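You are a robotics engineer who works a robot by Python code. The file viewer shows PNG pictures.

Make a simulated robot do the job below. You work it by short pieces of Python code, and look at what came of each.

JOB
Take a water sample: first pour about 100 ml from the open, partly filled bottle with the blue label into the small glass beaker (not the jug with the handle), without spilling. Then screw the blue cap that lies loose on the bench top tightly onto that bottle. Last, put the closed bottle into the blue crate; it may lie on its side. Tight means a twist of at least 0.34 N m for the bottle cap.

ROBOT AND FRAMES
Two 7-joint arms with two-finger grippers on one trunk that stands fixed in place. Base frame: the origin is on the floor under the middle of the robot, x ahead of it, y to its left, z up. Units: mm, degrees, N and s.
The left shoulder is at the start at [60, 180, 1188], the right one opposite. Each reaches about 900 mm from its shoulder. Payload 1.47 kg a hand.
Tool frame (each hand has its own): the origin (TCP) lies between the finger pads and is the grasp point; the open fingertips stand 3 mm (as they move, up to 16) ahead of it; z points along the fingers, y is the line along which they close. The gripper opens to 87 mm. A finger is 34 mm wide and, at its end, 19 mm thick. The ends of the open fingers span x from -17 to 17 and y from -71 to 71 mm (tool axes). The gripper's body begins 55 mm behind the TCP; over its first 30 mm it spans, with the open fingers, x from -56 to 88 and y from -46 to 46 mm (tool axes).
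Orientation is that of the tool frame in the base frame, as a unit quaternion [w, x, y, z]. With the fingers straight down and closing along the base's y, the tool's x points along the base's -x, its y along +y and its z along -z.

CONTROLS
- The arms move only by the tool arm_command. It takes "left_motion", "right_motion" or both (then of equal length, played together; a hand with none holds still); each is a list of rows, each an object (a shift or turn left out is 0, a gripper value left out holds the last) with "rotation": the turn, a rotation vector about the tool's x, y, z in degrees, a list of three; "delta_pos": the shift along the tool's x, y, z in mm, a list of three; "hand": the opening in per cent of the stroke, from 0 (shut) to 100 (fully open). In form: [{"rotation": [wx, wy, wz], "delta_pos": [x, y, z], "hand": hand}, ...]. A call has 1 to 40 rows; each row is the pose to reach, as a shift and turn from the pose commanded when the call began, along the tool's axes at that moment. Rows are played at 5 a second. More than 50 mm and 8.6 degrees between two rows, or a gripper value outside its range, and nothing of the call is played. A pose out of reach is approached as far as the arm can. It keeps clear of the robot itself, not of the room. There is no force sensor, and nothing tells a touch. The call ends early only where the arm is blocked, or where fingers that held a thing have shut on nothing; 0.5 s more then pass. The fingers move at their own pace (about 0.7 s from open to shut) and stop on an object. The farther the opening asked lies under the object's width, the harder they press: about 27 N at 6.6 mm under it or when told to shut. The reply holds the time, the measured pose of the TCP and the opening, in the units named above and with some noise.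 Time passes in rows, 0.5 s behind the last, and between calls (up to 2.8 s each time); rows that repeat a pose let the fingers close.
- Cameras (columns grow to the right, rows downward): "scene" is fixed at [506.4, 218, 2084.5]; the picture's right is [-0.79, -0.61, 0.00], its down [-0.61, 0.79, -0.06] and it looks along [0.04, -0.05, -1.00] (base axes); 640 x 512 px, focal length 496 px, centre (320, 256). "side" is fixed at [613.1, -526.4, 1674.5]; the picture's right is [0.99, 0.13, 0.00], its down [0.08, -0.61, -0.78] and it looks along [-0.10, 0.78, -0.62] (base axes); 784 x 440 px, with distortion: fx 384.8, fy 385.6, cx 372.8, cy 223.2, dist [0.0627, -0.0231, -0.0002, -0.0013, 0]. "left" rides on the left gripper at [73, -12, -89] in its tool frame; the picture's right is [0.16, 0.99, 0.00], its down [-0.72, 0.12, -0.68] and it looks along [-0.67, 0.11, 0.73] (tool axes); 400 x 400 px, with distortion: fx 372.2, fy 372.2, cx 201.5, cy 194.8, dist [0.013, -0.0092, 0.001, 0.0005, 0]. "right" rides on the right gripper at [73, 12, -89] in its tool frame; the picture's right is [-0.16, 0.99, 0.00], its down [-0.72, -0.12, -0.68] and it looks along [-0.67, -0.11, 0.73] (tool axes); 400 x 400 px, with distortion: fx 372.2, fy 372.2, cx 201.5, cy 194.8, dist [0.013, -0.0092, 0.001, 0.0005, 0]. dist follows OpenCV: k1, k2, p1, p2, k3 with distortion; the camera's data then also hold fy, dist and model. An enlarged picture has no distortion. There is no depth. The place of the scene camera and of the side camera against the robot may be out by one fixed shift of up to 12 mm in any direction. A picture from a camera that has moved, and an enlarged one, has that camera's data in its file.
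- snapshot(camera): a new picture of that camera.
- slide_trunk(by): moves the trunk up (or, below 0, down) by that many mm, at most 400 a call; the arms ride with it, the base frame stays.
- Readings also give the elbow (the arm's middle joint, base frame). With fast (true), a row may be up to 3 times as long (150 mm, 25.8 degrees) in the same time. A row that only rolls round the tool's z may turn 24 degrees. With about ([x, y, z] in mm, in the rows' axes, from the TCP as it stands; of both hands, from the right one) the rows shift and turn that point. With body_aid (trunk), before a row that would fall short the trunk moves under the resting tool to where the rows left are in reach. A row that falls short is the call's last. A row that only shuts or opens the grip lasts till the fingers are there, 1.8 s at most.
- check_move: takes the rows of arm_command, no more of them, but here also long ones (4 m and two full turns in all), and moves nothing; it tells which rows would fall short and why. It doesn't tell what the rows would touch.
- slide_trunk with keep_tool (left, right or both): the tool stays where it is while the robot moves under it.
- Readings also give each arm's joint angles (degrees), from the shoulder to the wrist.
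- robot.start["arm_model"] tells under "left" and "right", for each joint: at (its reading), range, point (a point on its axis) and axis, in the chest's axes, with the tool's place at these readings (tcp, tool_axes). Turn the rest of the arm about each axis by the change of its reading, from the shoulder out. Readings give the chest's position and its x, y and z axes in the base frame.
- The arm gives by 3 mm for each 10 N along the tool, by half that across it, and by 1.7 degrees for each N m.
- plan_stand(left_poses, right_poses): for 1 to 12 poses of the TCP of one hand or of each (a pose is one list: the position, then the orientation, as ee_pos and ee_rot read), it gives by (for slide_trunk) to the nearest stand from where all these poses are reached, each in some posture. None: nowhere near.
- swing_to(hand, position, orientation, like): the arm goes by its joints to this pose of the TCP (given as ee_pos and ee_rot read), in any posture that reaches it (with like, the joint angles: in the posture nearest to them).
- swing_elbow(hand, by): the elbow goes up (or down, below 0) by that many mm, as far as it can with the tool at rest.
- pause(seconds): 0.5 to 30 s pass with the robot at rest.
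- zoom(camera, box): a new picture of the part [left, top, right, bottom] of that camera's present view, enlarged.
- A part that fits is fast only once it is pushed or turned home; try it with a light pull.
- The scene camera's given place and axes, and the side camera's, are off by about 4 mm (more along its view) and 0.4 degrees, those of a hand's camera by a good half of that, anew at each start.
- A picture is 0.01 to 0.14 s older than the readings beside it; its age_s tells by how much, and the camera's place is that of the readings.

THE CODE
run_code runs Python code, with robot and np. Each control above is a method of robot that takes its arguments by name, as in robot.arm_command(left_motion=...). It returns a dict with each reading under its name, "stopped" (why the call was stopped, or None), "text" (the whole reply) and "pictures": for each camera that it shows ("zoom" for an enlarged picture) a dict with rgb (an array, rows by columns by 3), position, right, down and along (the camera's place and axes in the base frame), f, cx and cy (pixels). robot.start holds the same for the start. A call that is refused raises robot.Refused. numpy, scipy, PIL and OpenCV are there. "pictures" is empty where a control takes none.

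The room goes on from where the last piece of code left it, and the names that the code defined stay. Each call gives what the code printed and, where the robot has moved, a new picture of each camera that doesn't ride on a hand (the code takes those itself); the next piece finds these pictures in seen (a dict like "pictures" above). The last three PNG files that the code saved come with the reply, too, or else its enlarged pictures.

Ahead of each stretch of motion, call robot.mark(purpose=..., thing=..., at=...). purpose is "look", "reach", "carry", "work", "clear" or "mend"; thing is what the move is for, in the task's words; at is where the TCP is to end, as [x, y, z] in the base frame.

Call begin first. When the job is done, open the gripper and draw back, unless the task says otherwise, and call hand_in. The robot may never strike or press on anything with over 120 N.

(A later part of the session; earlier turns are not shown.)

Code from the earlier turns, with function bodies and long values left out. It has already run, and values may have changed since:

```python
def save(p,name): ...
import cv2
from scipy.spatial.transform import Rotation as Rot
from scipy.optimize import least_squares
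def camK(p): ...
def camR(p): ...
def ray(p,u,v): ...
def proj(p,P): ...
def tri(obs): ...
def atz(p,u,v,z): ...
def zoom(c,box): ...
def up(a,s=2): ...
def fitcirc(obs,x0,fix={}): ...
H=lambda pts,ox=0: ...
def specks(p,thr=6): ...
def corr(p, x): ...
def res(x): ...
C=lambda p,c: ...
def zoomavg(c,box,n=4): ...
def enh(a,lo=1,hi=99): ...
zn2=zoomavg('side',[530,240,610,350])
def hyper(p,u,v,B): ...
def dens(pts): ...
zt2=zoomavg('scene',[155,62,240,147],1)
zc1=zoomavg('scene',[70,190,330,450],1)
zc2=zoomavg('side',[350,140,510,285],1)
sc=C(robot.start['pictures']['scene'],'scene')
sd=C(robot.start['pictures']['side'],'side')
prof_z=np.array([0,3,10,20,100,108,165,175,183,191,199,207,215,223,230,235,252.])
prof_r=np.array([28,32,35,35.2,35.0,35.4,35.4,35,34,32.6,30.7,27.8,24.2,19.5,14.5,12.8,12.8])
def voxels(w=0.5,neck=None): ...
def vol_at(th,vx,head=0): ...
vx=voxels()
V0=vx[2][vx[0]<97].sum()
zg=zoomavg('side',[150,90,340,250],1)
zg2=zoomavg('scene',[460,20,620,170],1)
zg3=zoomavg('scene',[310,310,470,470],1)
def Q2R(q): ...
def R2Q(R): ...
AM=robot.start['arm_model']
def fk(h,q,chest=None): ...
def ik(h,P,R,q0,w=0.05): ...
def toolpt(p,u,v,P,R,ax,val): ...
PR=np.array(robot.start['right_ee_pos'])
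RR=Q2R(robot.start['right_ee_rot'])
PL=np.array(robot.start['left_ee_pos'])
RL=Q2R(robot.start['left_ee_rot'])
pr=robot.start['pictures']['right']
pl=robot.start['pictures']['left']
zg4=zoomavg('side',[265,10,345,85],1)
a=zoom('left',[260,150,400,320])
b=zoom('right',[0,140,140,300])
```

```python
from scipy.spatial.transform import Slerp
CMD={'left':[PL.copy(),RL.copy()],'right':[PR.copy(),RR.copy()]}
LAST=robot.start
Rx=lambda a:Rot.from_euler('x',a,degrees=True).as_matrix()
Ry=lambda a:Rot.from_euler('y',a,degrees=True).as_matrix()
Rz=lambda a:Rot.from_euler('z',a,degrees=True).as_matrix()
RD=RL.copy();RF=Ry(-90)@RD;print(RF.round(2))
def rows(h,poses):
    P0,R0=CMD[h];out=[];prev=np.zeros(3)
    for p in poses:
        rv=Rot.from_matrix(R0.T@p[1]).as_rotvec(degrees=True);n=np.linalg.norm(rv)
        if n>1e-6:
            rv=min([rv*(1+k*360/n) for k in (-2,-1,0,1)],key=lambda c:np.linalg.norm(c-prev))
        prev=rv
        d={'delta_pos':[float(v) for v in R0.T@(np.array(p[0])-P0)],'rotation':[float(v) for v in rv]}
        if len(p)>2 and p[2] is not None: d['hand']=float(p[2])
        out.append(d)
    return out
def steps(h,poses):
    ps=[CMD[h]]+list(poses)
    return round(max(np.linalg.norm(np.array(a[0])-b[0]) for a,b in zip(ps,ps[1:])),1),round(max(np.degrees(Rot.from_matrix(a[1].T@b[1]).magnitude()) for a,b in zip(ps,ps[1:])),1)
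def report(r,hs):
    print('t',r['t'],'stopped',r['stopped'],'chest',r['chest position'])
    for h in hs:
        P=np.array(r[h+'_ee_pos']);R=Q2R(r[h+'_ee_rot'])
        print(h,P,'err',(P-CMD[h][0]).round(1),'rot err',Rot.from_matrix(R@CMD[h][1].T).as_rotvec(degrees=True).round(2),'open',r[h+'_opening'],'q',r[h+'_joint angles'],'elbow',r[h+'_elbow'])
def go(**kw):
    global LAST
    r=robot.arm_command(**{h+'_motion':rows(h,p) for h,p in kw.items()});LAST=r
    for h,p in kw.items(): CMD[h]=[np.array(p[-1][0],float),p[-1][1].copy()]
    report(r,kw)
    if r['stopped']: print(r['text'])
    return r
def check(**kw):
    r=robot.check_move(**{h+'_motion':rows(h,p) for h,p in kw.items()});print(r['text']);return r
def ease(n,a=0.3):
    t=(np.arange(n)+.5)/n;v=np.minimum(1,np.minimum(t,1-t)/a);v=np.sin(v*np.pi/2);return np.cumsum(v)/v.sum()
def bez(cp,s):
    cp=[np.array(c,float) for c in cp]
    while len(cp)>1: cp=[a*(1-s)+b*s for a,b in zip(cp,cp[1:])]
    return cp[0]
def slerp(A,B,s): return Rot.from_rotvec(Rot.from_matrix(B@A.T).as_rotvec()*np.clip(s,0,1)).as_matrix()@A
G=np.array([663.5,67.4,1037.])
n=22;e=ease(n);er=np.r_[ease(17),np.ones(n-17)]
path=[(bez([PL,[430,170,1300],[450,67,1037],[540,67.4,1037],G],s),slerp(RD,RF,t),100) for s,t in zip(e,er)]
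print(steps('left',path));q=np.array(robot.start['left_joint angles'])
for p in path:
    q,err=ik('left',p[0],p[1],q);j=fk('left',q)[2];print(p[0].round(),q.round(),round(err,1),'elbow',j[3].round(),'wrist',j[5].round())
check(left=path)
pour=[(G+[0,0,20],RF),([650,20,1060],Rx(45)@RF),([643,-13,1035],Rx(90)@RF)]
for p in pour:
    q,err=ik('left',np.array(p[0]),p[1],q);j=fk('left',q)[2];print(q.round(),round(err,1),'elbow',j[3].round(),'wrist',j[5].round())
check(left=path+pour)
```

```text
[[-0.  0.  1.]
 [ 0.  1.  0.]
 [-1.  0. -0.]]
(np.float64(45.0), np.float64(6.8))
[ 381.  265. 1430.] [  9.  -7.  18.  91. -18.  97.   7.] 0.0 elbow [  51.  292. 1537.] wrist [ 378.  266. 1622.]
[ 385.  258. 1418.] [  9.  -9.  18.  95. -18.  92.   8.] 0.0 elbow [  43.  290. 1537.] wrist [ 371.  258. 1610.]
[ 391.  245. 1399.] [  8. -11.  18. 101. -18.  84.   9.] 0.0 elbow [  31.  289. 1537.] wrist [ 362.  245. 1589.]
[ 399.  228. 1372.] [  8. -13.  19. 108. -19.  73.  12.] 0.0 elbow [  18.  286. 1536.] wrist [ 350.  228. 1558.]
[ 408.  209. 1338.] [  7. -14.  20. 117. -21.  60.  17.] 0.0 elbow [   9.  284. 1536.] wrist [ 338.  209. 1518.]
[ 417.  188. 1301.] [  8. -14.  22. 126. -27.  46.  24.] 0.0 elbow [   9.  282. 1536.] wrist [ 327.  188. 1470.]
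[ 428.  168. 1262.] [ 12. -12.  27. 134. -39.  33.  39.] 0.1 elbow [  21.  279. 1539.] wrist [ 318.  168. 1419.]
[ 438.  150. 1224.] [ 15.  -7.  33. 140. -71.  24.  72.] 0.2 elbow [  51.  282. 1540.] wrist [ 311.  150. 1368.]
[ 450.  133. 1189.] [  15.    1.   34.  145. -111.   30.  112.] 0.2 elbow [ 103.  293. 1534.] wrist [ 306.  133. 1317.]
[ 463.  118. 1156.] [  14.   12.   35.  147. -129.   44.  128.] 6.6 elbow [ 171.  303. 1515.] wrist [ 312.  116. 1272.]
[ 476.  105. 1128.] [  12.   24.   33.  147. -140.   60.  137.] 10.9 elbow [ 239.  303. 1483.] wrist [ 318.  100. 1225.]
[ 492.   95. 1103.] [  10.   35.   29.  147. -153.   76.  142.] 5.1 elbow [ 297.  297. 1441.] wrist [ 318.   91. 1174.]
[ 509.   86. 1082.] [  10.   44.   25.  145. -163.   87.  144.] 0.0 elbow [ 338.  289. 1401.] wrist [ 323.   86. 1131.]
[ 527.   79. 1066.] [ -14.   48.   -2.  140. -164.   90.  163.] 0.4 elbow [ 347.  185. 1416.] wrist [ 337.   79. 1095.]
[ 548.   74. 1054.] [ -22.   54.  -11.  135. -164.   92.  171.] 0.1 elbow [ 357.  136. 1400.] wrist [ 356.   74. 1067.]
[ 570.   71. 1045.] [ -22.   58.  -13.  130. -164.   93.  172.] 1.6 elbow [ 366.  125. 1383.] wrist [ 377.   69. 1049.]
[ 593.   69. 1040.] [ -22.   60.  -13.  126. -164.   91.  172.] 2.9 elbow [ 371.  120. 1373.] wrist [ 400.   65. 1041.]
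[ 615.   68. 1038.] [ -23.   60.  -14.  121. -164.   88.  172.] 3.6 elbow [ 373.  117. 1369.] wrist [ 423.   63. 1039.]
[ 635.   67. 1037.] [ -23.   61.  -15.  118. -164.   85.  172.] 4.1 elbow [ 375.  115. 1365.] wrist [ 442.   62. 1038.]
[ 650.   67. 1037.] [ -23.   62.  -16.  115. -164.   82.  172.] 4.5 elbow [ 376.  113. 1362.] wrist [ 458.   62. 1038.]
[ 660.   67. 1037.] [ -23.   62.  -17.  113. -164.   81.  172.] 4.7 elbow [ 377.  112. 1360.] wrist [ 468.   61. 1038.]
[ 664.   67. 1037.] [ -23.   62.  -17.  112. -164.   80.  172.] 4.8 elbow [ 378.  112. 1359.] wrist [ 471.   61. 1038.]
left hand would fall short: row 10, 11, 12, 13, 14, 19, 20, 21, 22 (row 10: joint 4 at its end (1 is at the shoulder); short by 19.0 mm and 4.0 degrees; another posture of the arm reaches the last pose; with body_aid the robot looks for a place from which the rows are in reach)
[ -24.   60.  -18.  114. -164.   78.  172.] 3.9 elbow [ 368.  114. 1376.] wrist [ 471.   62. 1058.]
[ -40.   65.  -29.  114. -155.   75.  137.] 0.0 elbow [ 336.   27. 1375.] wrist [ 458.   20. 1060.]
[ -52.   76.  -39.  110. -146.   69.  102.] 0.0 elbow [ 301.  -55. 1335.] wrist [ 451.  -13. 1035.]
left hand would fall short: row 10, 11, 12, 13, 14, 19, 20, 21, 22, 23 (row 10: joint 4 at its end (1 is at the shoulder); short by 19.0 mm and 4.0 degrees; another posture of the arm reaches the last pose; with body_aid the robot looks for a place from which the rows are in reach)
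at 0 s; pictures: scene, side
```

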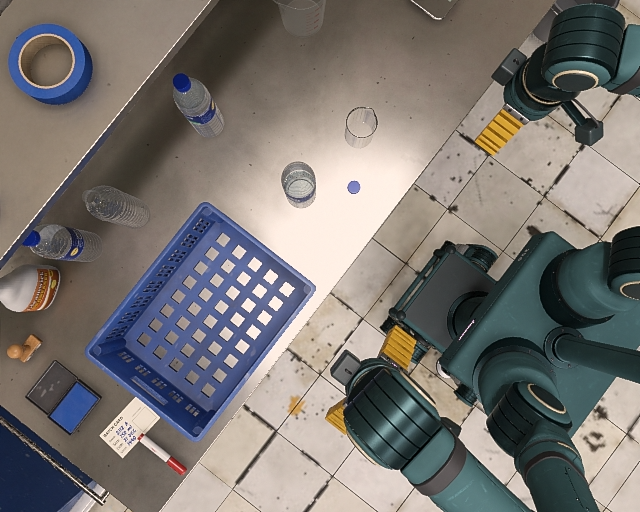

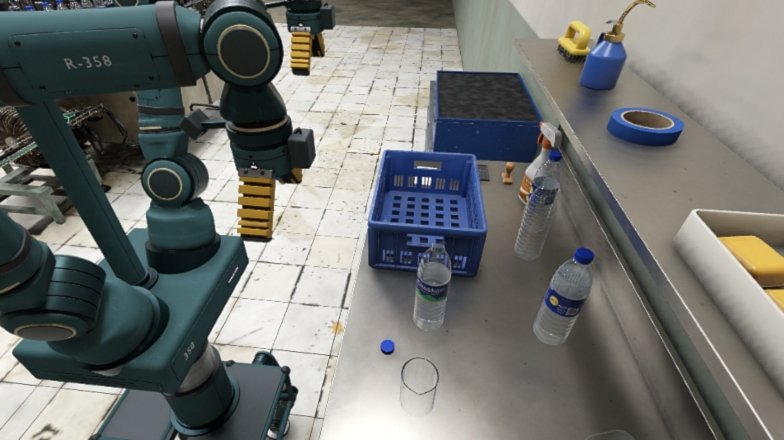

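```python
qs=np.array(robot.start['left_joint angles'])
RG=Rz(-5)@RF;B=np.array([668.6,67.4,1037.]);G=B-5*RG[:,2]
qg,err=ik('left',G,RG,np.array([0,60,8,115,0,-80,0.]));print(qg.round(),err,fk('left',qg)[2][[3,5]].round())
qp,err=ik('left',G-150*RG[:,2],RG,qg);print(qp.round(),err)
qp2,err=ik('left',G-80*RG[:,2],RG,qg);print(qp2.round(),err)
def resample(fn,n,wr=5.0,a=0.3,N=400):
    ps=[fn(s) for s in np.linspace(0,1,N)]
    d=[0]+[np.hypot(np.linalg.norm(np.array(a_[0])-b[0]),wr*np.degrees(Rot.from_matrix(a_[1].T@b[1]).magnitude())) for a_,b in zip(ps,ps[1:])]
    c=np.cumsum(d);ss=np.interp(ease(n,a)*c[-1],c,np.linspace(0,1,N));return [fn(s) for s in ss],ss
qf=lambda s:bez([qs,(qs+qp)/2+[0,3,0,-5,0,0,0],qp,qp2,qg],s)
def fn(s):
    p,R,_=fk('left',qf(s));return (p+(1-s)*(PL-fk('left',qs)[0]),Rot.from_matrix(R).as_matrix(),100)
path,ss=resample(fn,22)
print(steps('left',path))
for p,s in zip(path,ss):
    j=fk('left',qf(s))[2];print(p[0].round(),p[1][:,2].round(2),qf(s).round(),'elbow',j[3].round(),'wrist',j[5].round(),'cam',(p[0]+p[1]@[102,-15,-95]).round())
check(left=path)
pour=[(G+[0,0,20],RG),([650,20,1060],Rz(-5)@Rx(45)@RF),([653,-13,1035],Rz(-5)@Rx(95)@RF)]
check(left=path+pour)
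check(left=path+[(G,RG@Rz(a)) for a in (60,120,140,150,160,170,180)])
check(left=path+[(G,RG@Rz(-a)) for a in (60,120,140,150,160,170,180)])
```

```text
[ -6.  59.  -2. 113.   1. -81. -19.] 0.017512634121050776 [[ 391.  198. 1345.]
 [ 472.   85. 1037.]]
[  -7.   58.   -1.  140.    1. -106.  -19.] 0.0296897175001254
[ -7.  57.  -1. 128.   1. -94. -19.] 0.014987239491198826
(np.float64(41.6), np.float64(8.0))
[ 384.  267. 1431.] [ 0.01 -0.   -1.  ] [  9.  -6.  18.  90. -18.  98.   6.] elbow [  57.  293. 1537.] wrist [ 383.  267. 1625.] cam [ 281.  253. 1525.]
[ 396.  264. 1423.] [ 0.03 -0.02 -1.  ] [  9.  -5.  18.  90. -18.  96.   6.] elbow [  63.  294. 1537.] wrist [ 390.  266. 1616.] cam [ 290.  252. 1515.]
[ 414.  257. 1410.] [ 0.07 -0.03 -1.  ] [  8.  -4.  17.  91. -17.  91.   5.] elbow [  72.  295. 1536.] wrist [ 402.  264. 1603.] cam [ 306.  250. 1498.]
[ 439.  248. 1392.] [ 0.11 -0.06 -0.99] [  8.  -2.  17.  92. -17.  86.   5.] elbow [  85.  297. 1535.] wrist [ 417.  260. 1585.] cam [ 326.  246. 1476.]
[ 466.  236. 1371.] [ 0.17 -0.1  -0.98] [  7.   0.  16.  94. -16.  78.   4.] elbow [ 100.  298. 1533.] wrist [ 434.  255. 1561.] cam [ 349.  239. 1448.]
[ 495.  222. 1347.] [ 0.23 -0.14 -0.96] [  7.   3.  15.  96. -15.  70.   3.] elbow [ 118.  300. 1530.] wrist [ 452.  248. 1534.] cam [ 373.  231. 1416.]
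[ 524.  205. 1322.] [ 0.29 -0.18 -0.94] [  6.   6.  14.  98. -14.  61.   2.] elbow [ 136.  300. 1526.] wrist [ 468.  239. 1504.] cam [ 397.  220. 1381.]
[ 550.  187. 1296.] [ 0.36 -0.22 -0.91] [  5.   9.  14. 100. -14.  52.   1.] elbow [ 155.  300. 1521.] wrist [ 482.  230. 1471.] cam [ 420.  207. 1345.]
[ 574.  168. 1269.] [ 0.42 -0.27 -0.87] [  5.  12.  13. 102. -13.  42.  -1.] elbow [ 175.  299. 1515.] wrist [ 494.  219. 1437.] cam [ 441.  191. 1307.]
[ 596.  148. 1241.] [ 0.49 -0.3  -0.82] [  4.  16.  12. 104. -12.  32.  -2.] elbow [ 195.  297. 1508.] wrist [ 503.  207. 1400.] cam [ 461.  174. 1267.]
[ 615.  129. 1212.] [ 0.56 -0.34 -0.76] [  3.  20.  11. 107. -11.  20.  -3.] elbow [ 217.  293. 1499.] wrist [ 508.  193. 1360.] cam [ 478.  155. 1225.]
[ 629.  109. 1183.] [ 0.63 -0.36 -0.69] [  2.  24.   9. 109.  -9.   8.  -5.] elbow [ 240.  288. 1489.] wrist [ 509.  178. 1317.] cam [ 492.  135. 1182.]
[ 639.   92. 1152.] [ 0.7  -0.37 -0.61] [  1.  28.   8. 112.  -8.  -6.  -6.] elbow [ 264.  281. 1476.] wrist [ 505.  162. 1271.] cam [ 502.  114. 1136.]
[ 643.   77. 1122.] [ 0.78 -0.36 -0.52] [ -0.  33.   7. 116.  -7. -21.  -8.] elbow [ 289.  272. 1460.] wrist [ 494.  145. 1223.] cam [ 507.   94. 1090.]
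[ 639.   67. 1093.] [ 0.85 -0.32 -0.42] [ -2.  38.   5. 119.  -5. -37. -10.] elbow [ 314.  260. 1440.] wrist [ 476.  129. 1174.] cam [ 508.   78. 1045.]
[ 628.   63. 1069.] [ 0.91 -0.27 -0.31] [ -3.  43.   3. 123.  -3. -54. -13.] elbow [ 337.  245. 1419.] wrist [ 453.  115. 1129.] cam [ 503.   67. 1005.]
[ 613.   65. 1051.] [ 0.96 -0.2  -0.2 ] [ -4.  49.   2. 125.  -2. -69. -15.] elbow [ 358.  230. 1396.] wrist [ 429.  104. 1090.] cam [497.  63. 972.]
[ 601.   69. 1040.] [ 0.99 -0.14 -0.1 ] [ -5.  54.  -0. 126.  -0. -82. -17.] elbow [ 375.  214. 1373.] wrist [ 412.   96. 1059.] cam [495.  63. 948.]
[ 615.   71. 1034.] [ 1.   -0.09 -0.01] [ -6.  58.  -1. 122.   1. -87. -18.] elbow [ 386.  202. 1354.] wrist [ 423.   89. 1038.] cam [517.  64. 934.]
[ 641.   69. 1035.] [ 1.   -0.09 -0.  ] [ -6.  59.  -1. 117.   1. -84. -19.] elbow [ 389.  199. 1348.] wrist [ 450.   86. 1035.] cam [545.  62. 933.]
[ 658.   68. 1036.] [ 1.   -0.09 -0.  ] [ -6.  59.  -2. 114.   1. -82. -19.] elbow [ 390.  198. 1346.] wrist [ 466.   85. 1036.] cam [562.  61. 934.]
[ 664.   68. 1037.] [ 1.   -0.09  0.  ] [ -6.  59.  -2. 113.   1. -81. -19.] elbow [ 391.  198. 1345.] wrist [ 472.   85. 1037.] cam [568.  61. 935.]
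every row is in reach
every row is in reach
every row is in reach
every row is in reach
at 0 s; pictures: scene, side
```

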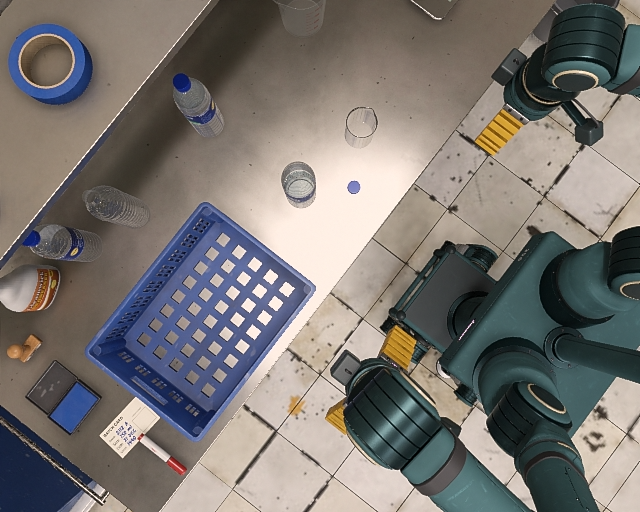

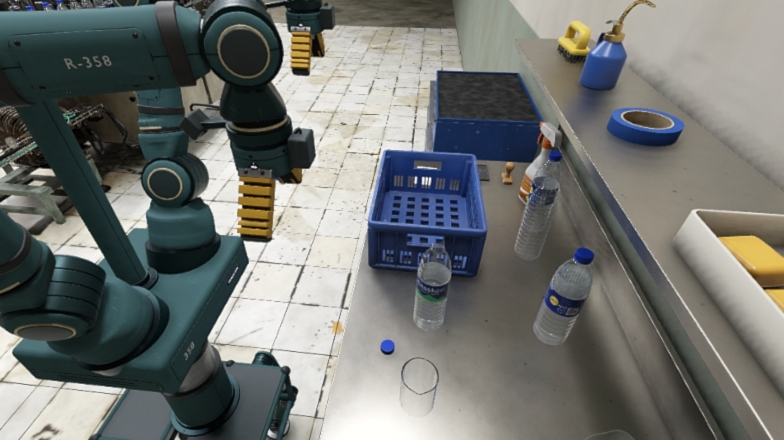

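```python
qp2,err=ik('left',G-70*RG[:,2],RG,qg)
qf=lambda s:bez([qs,qs*2/3+qp2/3+[0,-6,0,10,7,-4,-6],qs/3+qp2*2/3+[0,0,0,22,6,-3,-5],qp2],s)
path,ss=resample(fn,20)
path[-1]=(G-70*RG[:,2],RG,100)
print(steps('left',path))
for p,s in zip(path,ss):
    j=fk('left',qf(s))[2];print(p[0].round(),p[1][:,2].round(2),qf(s).round(),'elbow',j[3].round(),'wrist',j[5].round(),'cam',(p[0]+p[1]@[102,-15,-95]).round())
check(left=path)
check(left=path+[(G,RG)]+pour)
```

```text
(np.float64(43.6), np.float64(9.0))
[ 384.  266. 1430.] [ 0.01 -0.01 -1.  ] [  9.  -6.  18.  90. -18.  98.   6.] elbow [  57.  293. 1537.] wrist [ 382.  267. 1624.] cam [ 281.  253. 1524.]
[ 395.  261. 1421.] [ 0.03 -0.02 -1.  ] [  9.  -6.  18.  91. -17.  95.   6.] elbow [  61.  294. 1537.] wrist [ 389.  265. 1614.] cam [ 289.  251. 1512.]
[ 413.  252. 1405.] [ 0.07 -0.05 -1.  ] [  8.  -5.  17.  93. -16.  90.   4.] elbow [  69.  295. 1536.] wrist [ 400.  261. 1598.] cam [ 304.  248. 1493.]
[ 435.  239. 1384.] [ 0.12 -0.09 -0.99] [  8.  -3.  16.  95. -15.  83.   3.] elbow [  80.  296. 1535.] wrist [ 413.  256. 1575.] cam [ 322.  242. 1466.]
[ 460.  223. 1358.] [ 0.17 -0.14 -0.98] [  7.  -1.  16.  98. -14.  75.   2.] elbow [  93.  298. 1534.] wrist [ 428.  249. 1547.] cam [ 342.  234. 1433.]
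[ 485.  204. 1329.] [ 0.23 -0.19 -0.96] [  6.   2.  15. 101. -12.  66.  -0.] elbow [ 109.  299. 1531.] wrist [ 442.  240. 1514.] cam [ 363.  223. 1396.]
[ 508.  184. 1298.] [ 0.28 -0.24 -0.93] [  6.   5.  14. 104. -10.  56.  -2.] elbow [ 127.  300. 1528.] wrist [ 454.  230. 1478.] cam [ 383.  209. 1356.]
[ 528.  164. 1266.] [ 0.34 -0.29 -0.9 ] [  5.   8.  13. 107.  -9.  46.  -4.] elbow [ 147.  300. 1524.] wrist [ 464.  219. 1439.] cam [ 400.  194. 1314.]
[ 546.  143. 1232.] [ 0.4  -0.33 -0.86] [  4.  11.  12. 111.  -7.  35.  -5.] elbow [ 168.  298. 1518.] wrist [ 470.  206. 1398.] cam [ 415.  176. 1270.]
[ 561.  123. 1197.] [ 0.46 -0.36 -0.81] [  3.  15.  11. 114.  -6.  23.  -7.] elbow [ 192.  296. 1510.] wrist [ 473.  192. 1354.] cam [ 428.  157. 1223.]
[ 573.  104. 1160.] [ 0.53 -0.38 -0.76] [  2.  20.   9. 118.  -5.  11.  -9.] elbow [ 218.  291. 1500.] wrist [ 471.  177. 1307.] cam [ 437.  137. 1175.]
[ 581.   88. 1123.] [ 0.61 -0.38 -0.7 ] [  1.  25.   8. 121.  -3.  -3. -11.] elbow [ 247.  284. 1486.] wrist [ 465.  161. 1259.] cam [ 443.  117. 1125.]
[ 586.   76. 1089.] [ 0.69 -0.36 -0.63] [ -0.  30.   6. 124.  -2. -19. -13.] elbow [ 277.  274. 1468.] wrist [ 453.  145. 1210.] cam [ 448.   99. 1076.]
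[ 589.   69. 1060.] [ 0.78 -0.31 -0.54] [ -2.  37.   4. 127.  -1. -36. -14.] elbow [ 307.  261. 1446.] wrist [ 438.  129. 1164.] cam [ 453.   84. 1030.]
[ 591.   67. 1041.] [ 0.87 -0.25 -0.42] [ -3.  43.   3. 128.   0. -52. -16.] elbow [ 335.  246. 1422.] wrist [ 423.  116. 1122.] cam [460.  75. 991.]
[ 592.   69. 1032.] [ 0.93 -0.2  -0.3 ] [ -4.  48.   1. 128.   1. -66. -17.] elbow [ 356.  230. 1399.] wrist [ 412.  106. 1089.] cam [469.  70. 965.]
[ 593.   71. 1031.] [ 0.97 -0.15 -0.18] [ -5.  52.   0. 128.   1. -78. -18.] elbow [ 370.  218. 1380.] wrist [ 406.   99. 1066.] cam [480.  68. 949.]
[ 594.   73. 1034.] [ 0.99 -0.11 -0.08] [ -6.  55.  -1. 127.   1. -86. -18.] elbow [ 379.  209. 1367.] wrist [ 403.   94. 1049.] cam [490.  68. 940.]
[ 594.   74. 1036.] [ 1.   -0.09 -0.02] [ -6.  57.  -1. 126.   1. -90. -19.] elbow [ 384.  203. 1359.] wrist [ 402.   92. 1040.] cam [496.  67. 936.]
[ 594.   74. 1037.] [ 1.   -0.09 -0.  ] [ -7.  57.  -1. 126.   1. -92. -19.] elbow [ 385.  201. 1356.] wrist [ 402.   91. 1037.] cam [498.  67. 935.]
every row is in reach
every row is in reach
at 0 s; pictures: scene, side
```

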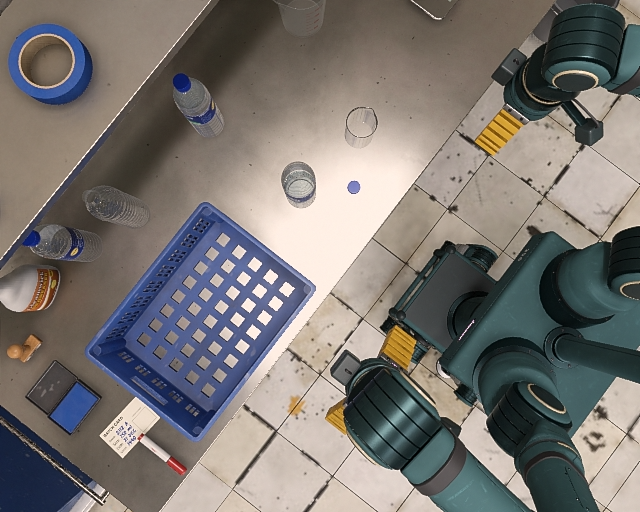

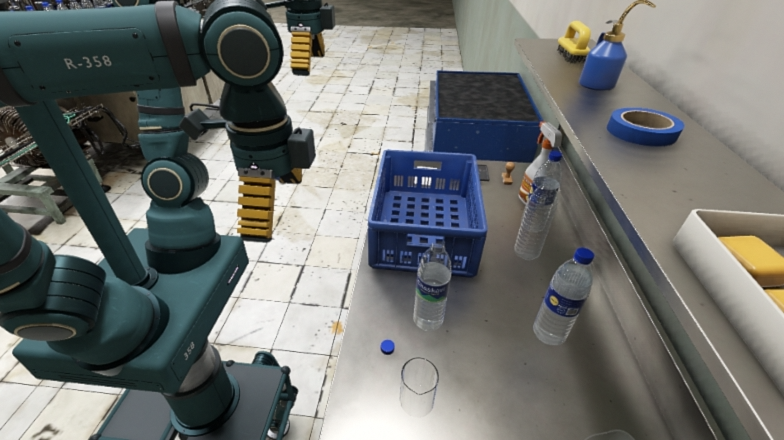

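```python
path,ss=resample(fn,23);path[-1]=(G-70*RG[:,2],RG,100);print(steps('left',path))
robot.mark(purpose='reach',thing='open bottle with the blue label',at=[float(v) for v in G])
r=go(left=path);print(r['text'])
pl1=robot.snapshot(camera='left')['pictures']['left'];pr1=robot.snapshot(camera='right')['pictures']['right']
def circ(c,r,n=None,N=72):
    n=np.array([0,0,1.]) if n is None else np.array(n,float);a=np.cross(n,[0.6,0.48,0.64]);a/=np.linalg.norm(a);b=np.cross(n,a);t=np.linspace(0,2*np.pi,N)[:,None]
    return np.array(c)+r*(np.cos(t)*a+np.sin(t)*b)
def over(p,curves,s=2,img=None):
    im=up(p['rgb'] if img is None else img,s).copy()
    for c in curves:
        for u,v in proj(p,c):
            if abs(u)<5000 and abs(v)<5000: cv2.circle(im,(int(round(u*s)),int(round(v*s))),1,(255,0,0),-1)
    return im
cs=[circ([668.6,67.4,z],r) for z,r in [(1011,35.6),(1064.6,35.6),(1138.4,16.1),(1155,12.8),(1000,35)]]
save(np.hstack([over(C(pl1,'left'),cs),over(C(pr1,'right'),cs)]),'z1.png')
```

```text
(np.float64(38.0), np.float64(7.9))
t 5.0 stopped None chest [30.4, -0.9, 1189.2]
left [ 594.6   73.2 1038. ] err [ 0.7 -0.7  1. ] rot err [0.   0.08 0.3 ] open 86.5 q [-14.1, 57.7, -9.1, 126.2, 4.5, -91.3, -12.1] elbow [378.4, 165.0, 1367.4]
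t: 5.0
left_ee_pos: [594.6, 73.2, 1038.0]
left_ee_rot: [0.706, 0.029, 0.707, -0.029]
left_opening: 86.5
left_joint angles: [-14.1, 57.7, -9.1, 126.2, 4.5, -91.3, -12.1]
left_elbow: [378.4, 165.0, 1367.4]
right_ee_pos: [439.1, -155.1, 1382.0]
right_ee_rot: [0.0, -0.001, 1.0, 0.0]
right_opening: 86.8
right_joint angles: [-16.6, 5.5, 6.5, 91.7, -19.0, 91.0, 24.1]
right_elbow: [128.3, -278.1, 1534.1]
left joints allow a turn about the tool's z of: [230.0, -280.0]
trunk travel left (down, up): [-187.0, 43.0]
chest position: [30.4, -0.9, 1189.2]
chest axes: [[1.0, 0.0, 0.0], [0.0, 1.0, 0.0], [0.0, 0.0, 1.0]]
at 5 s; pictures: scene, side, z1.png
```

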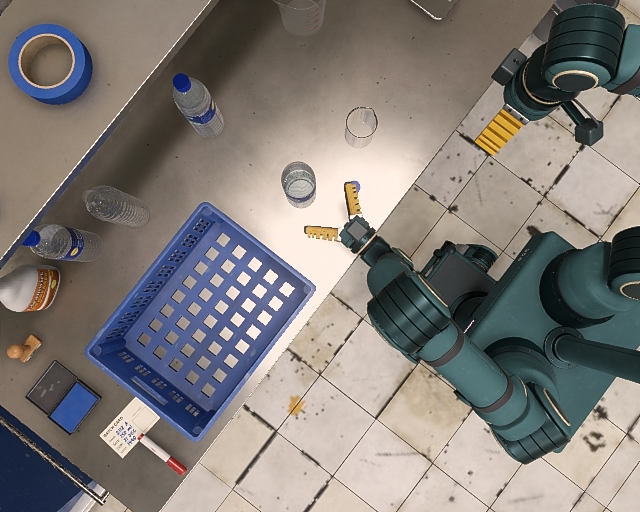

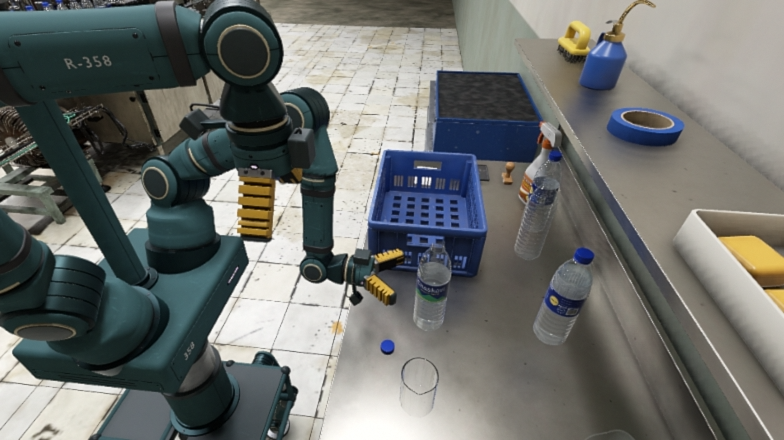

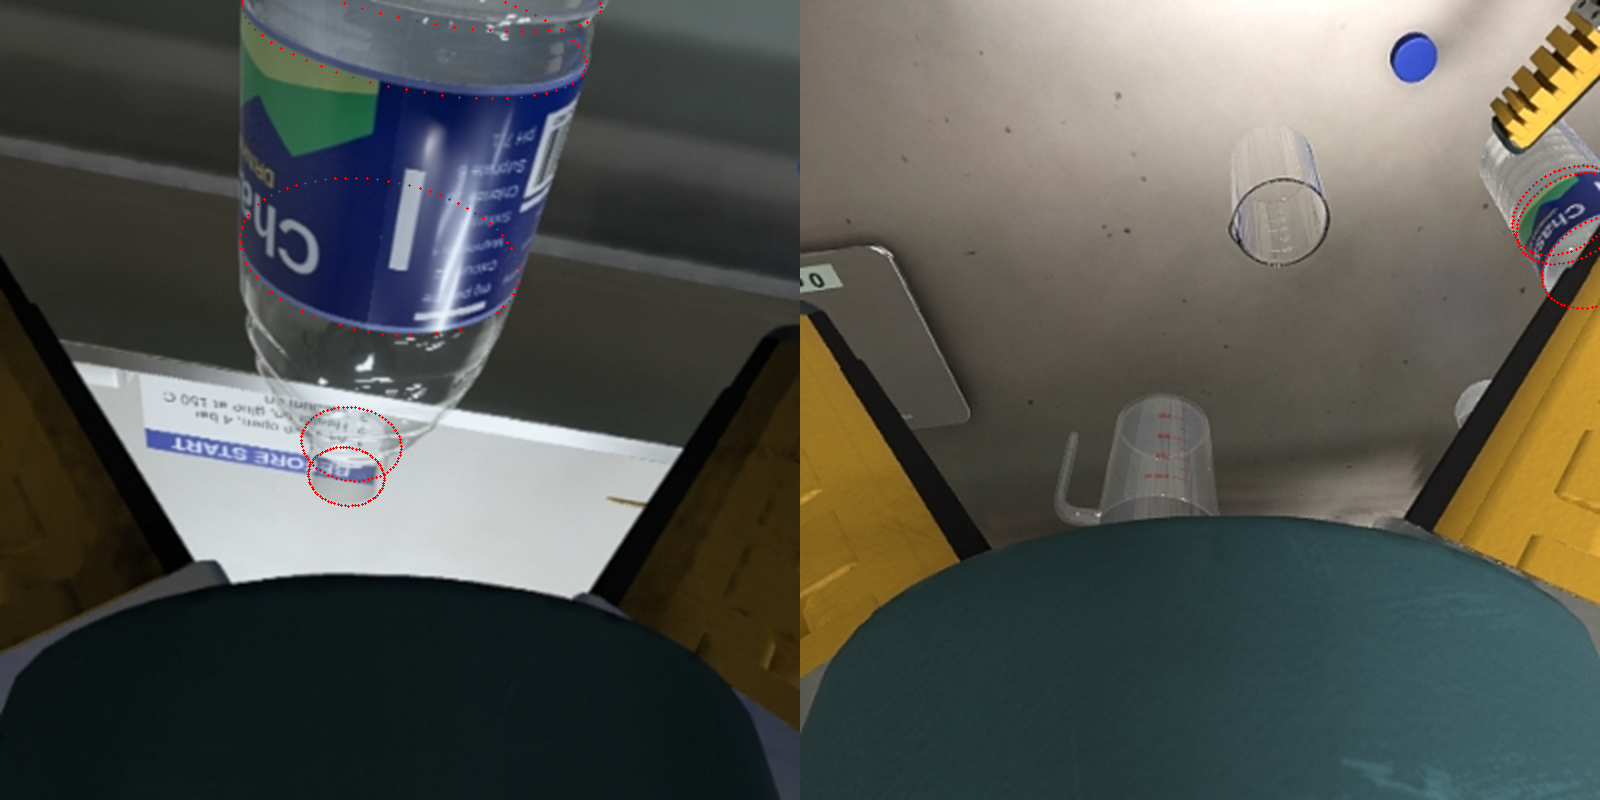

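```python
def look(c,P,mm,n=1):
    p=C(robot.snapshot(camera=c)['pictures'][c],c);u,v=proj(p,P)[0];d=(np.array(P)-p['position'])@p['along'];w=mm/2*p['f']/d
    Hh,W=p['rgb'].shape[:2]
    u=np.clip(u,w,W-w);v=np.clip(v,w,Hh-w)
    return zoomavg(c,[max(0,u-w),max(0,v-w),min(W,u+w),min(Hh,v+w)],n)
def pose(h,r=None):
    r=r or LAST;return np.array(r[h+'_ee_pos']),Q2R(r[h+'_ee_rot'])
P,R=pose('left')
za=look('scene',P+[10,0,0],190);zb=look('side',P+[0,0,-20],190)
grid=[P+np.array([[-17,y,z] for y in range(-70,71,10) for z in range(-80,21,10)])@R.T]
save(over(za,grid),'z1.png');save(over(zb,grid),'z2.png')
zl=look('left',[668,67,1135],90);save(over(zl,cs),'z3.png')
```

```text
at 5 s; pictures: z1.png, z2.png, z3.png
```

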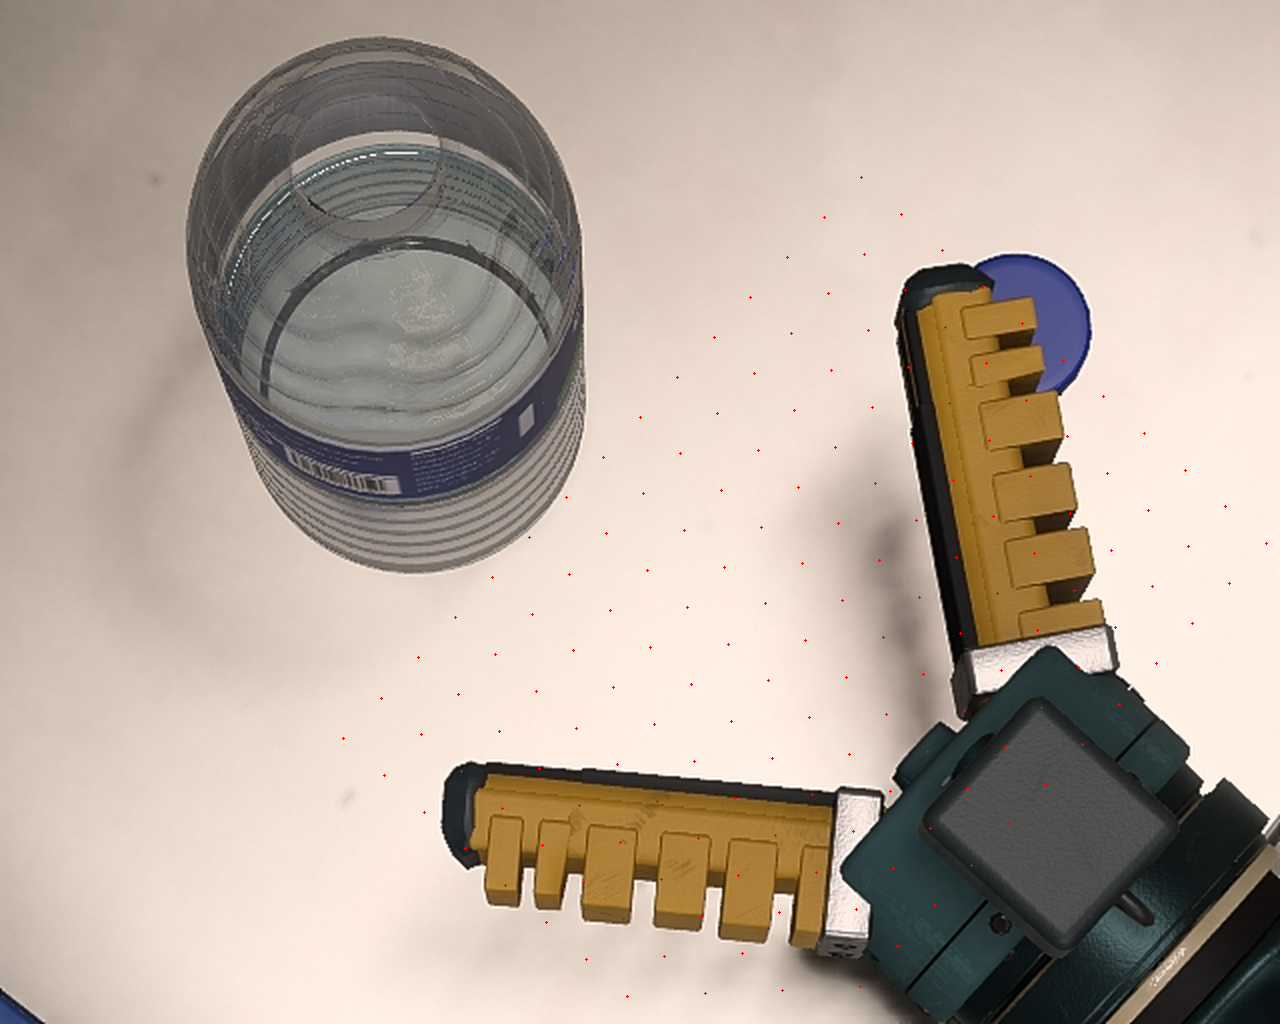

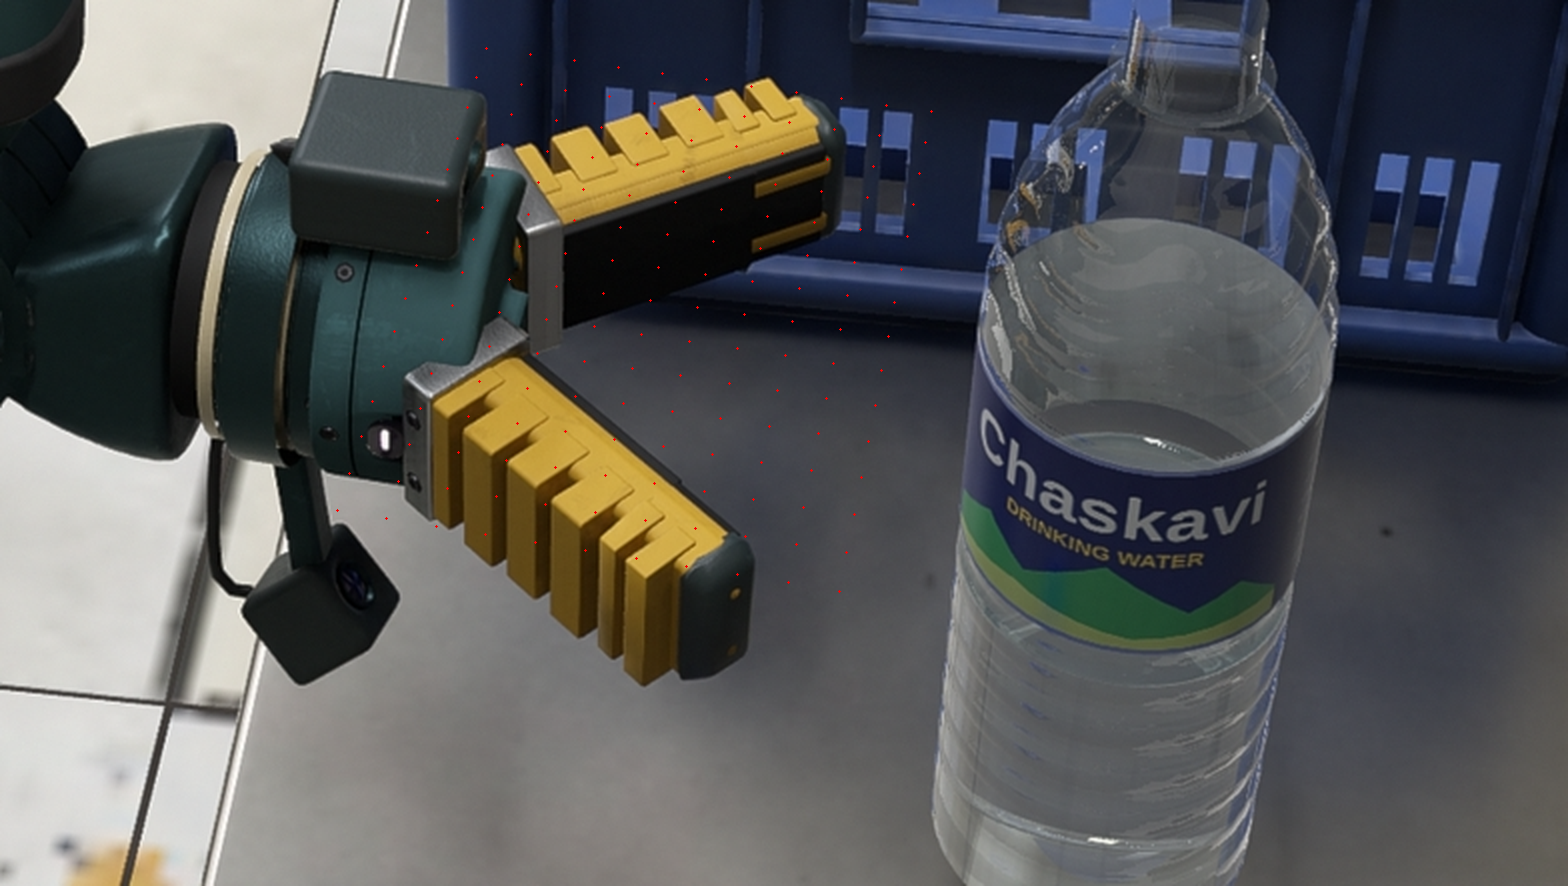

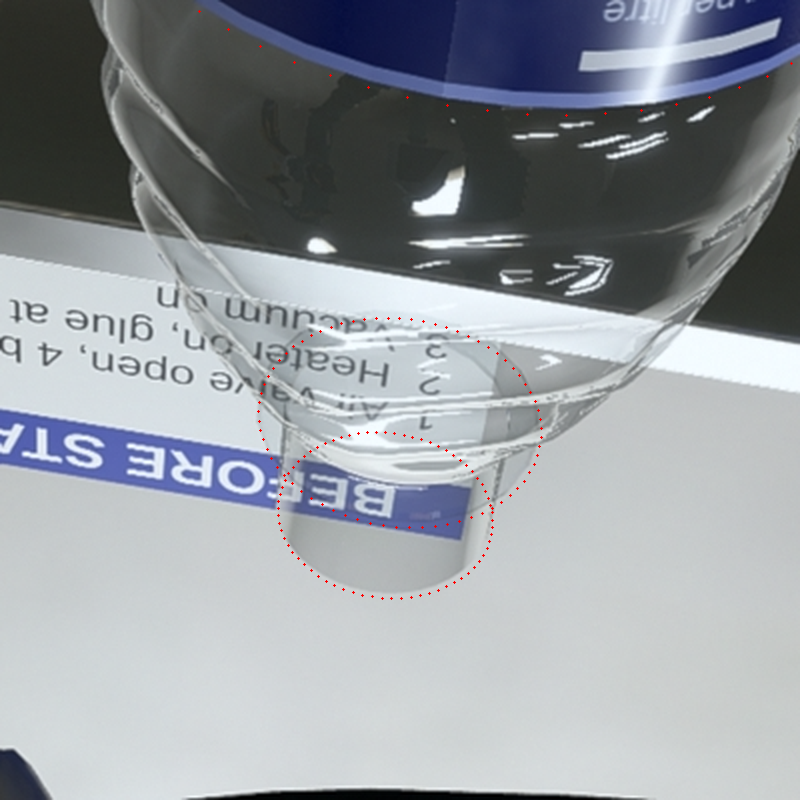

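```python
for u,v in [(480,763),(836,792),(897,320),(953,660),(442,805),(940,264),(912,405)]: print(toolpt(za,u/2,v/2,P,R,0,-17))
P0=CMD['left'][0].copy();G=B-4*RG[:,2]+[-0.7,0.7,0]
path=[(P0+(G-P0)*s,RG,h) for s,h in zip(ease(7,0.45),[100,100,100,100,100,95,88])]+[(G,RG,h) for h in (78,70,61)]
r=go(left=path)
P,R=pose('left')
za=look('scene',P+[0,0,30],170);zb=look('side',P+[0,0,0],240)
save(over(za,cs),'z1.png');save(over(zb,cs),'z2.png')
pl2=C(robot.snapshot(camera='left')['pictures']['left'],'left');save(over(pl2,cs),'z3.png')
```

```text
[-17.   56.6  -1.5]
[-17.   16.7 -52.9]
[-17.  -55.   -2.7]
[-17.  -15.6 -52.4]
[-17.   66.9  -1.6]
[-17.  -68.   -1.5]
[-17.  -45.2 -15.3]
t 8.5 stopped None chest [30.4, -0.8, 1189.2]
left [ 663.5   69.8 1036.9] err [-0.4  1.4 -0.1] rot err [-0.   -0.08  0.3 ] open 59.6 q [-13.2, 59.8, -9.4, 113.3, 3.8, -80.7, -12.5] elbow [384.0, 165.0, 1352.2]
at 8 s; pictures: scene, side, z1.png, z2.png, z3.png
```

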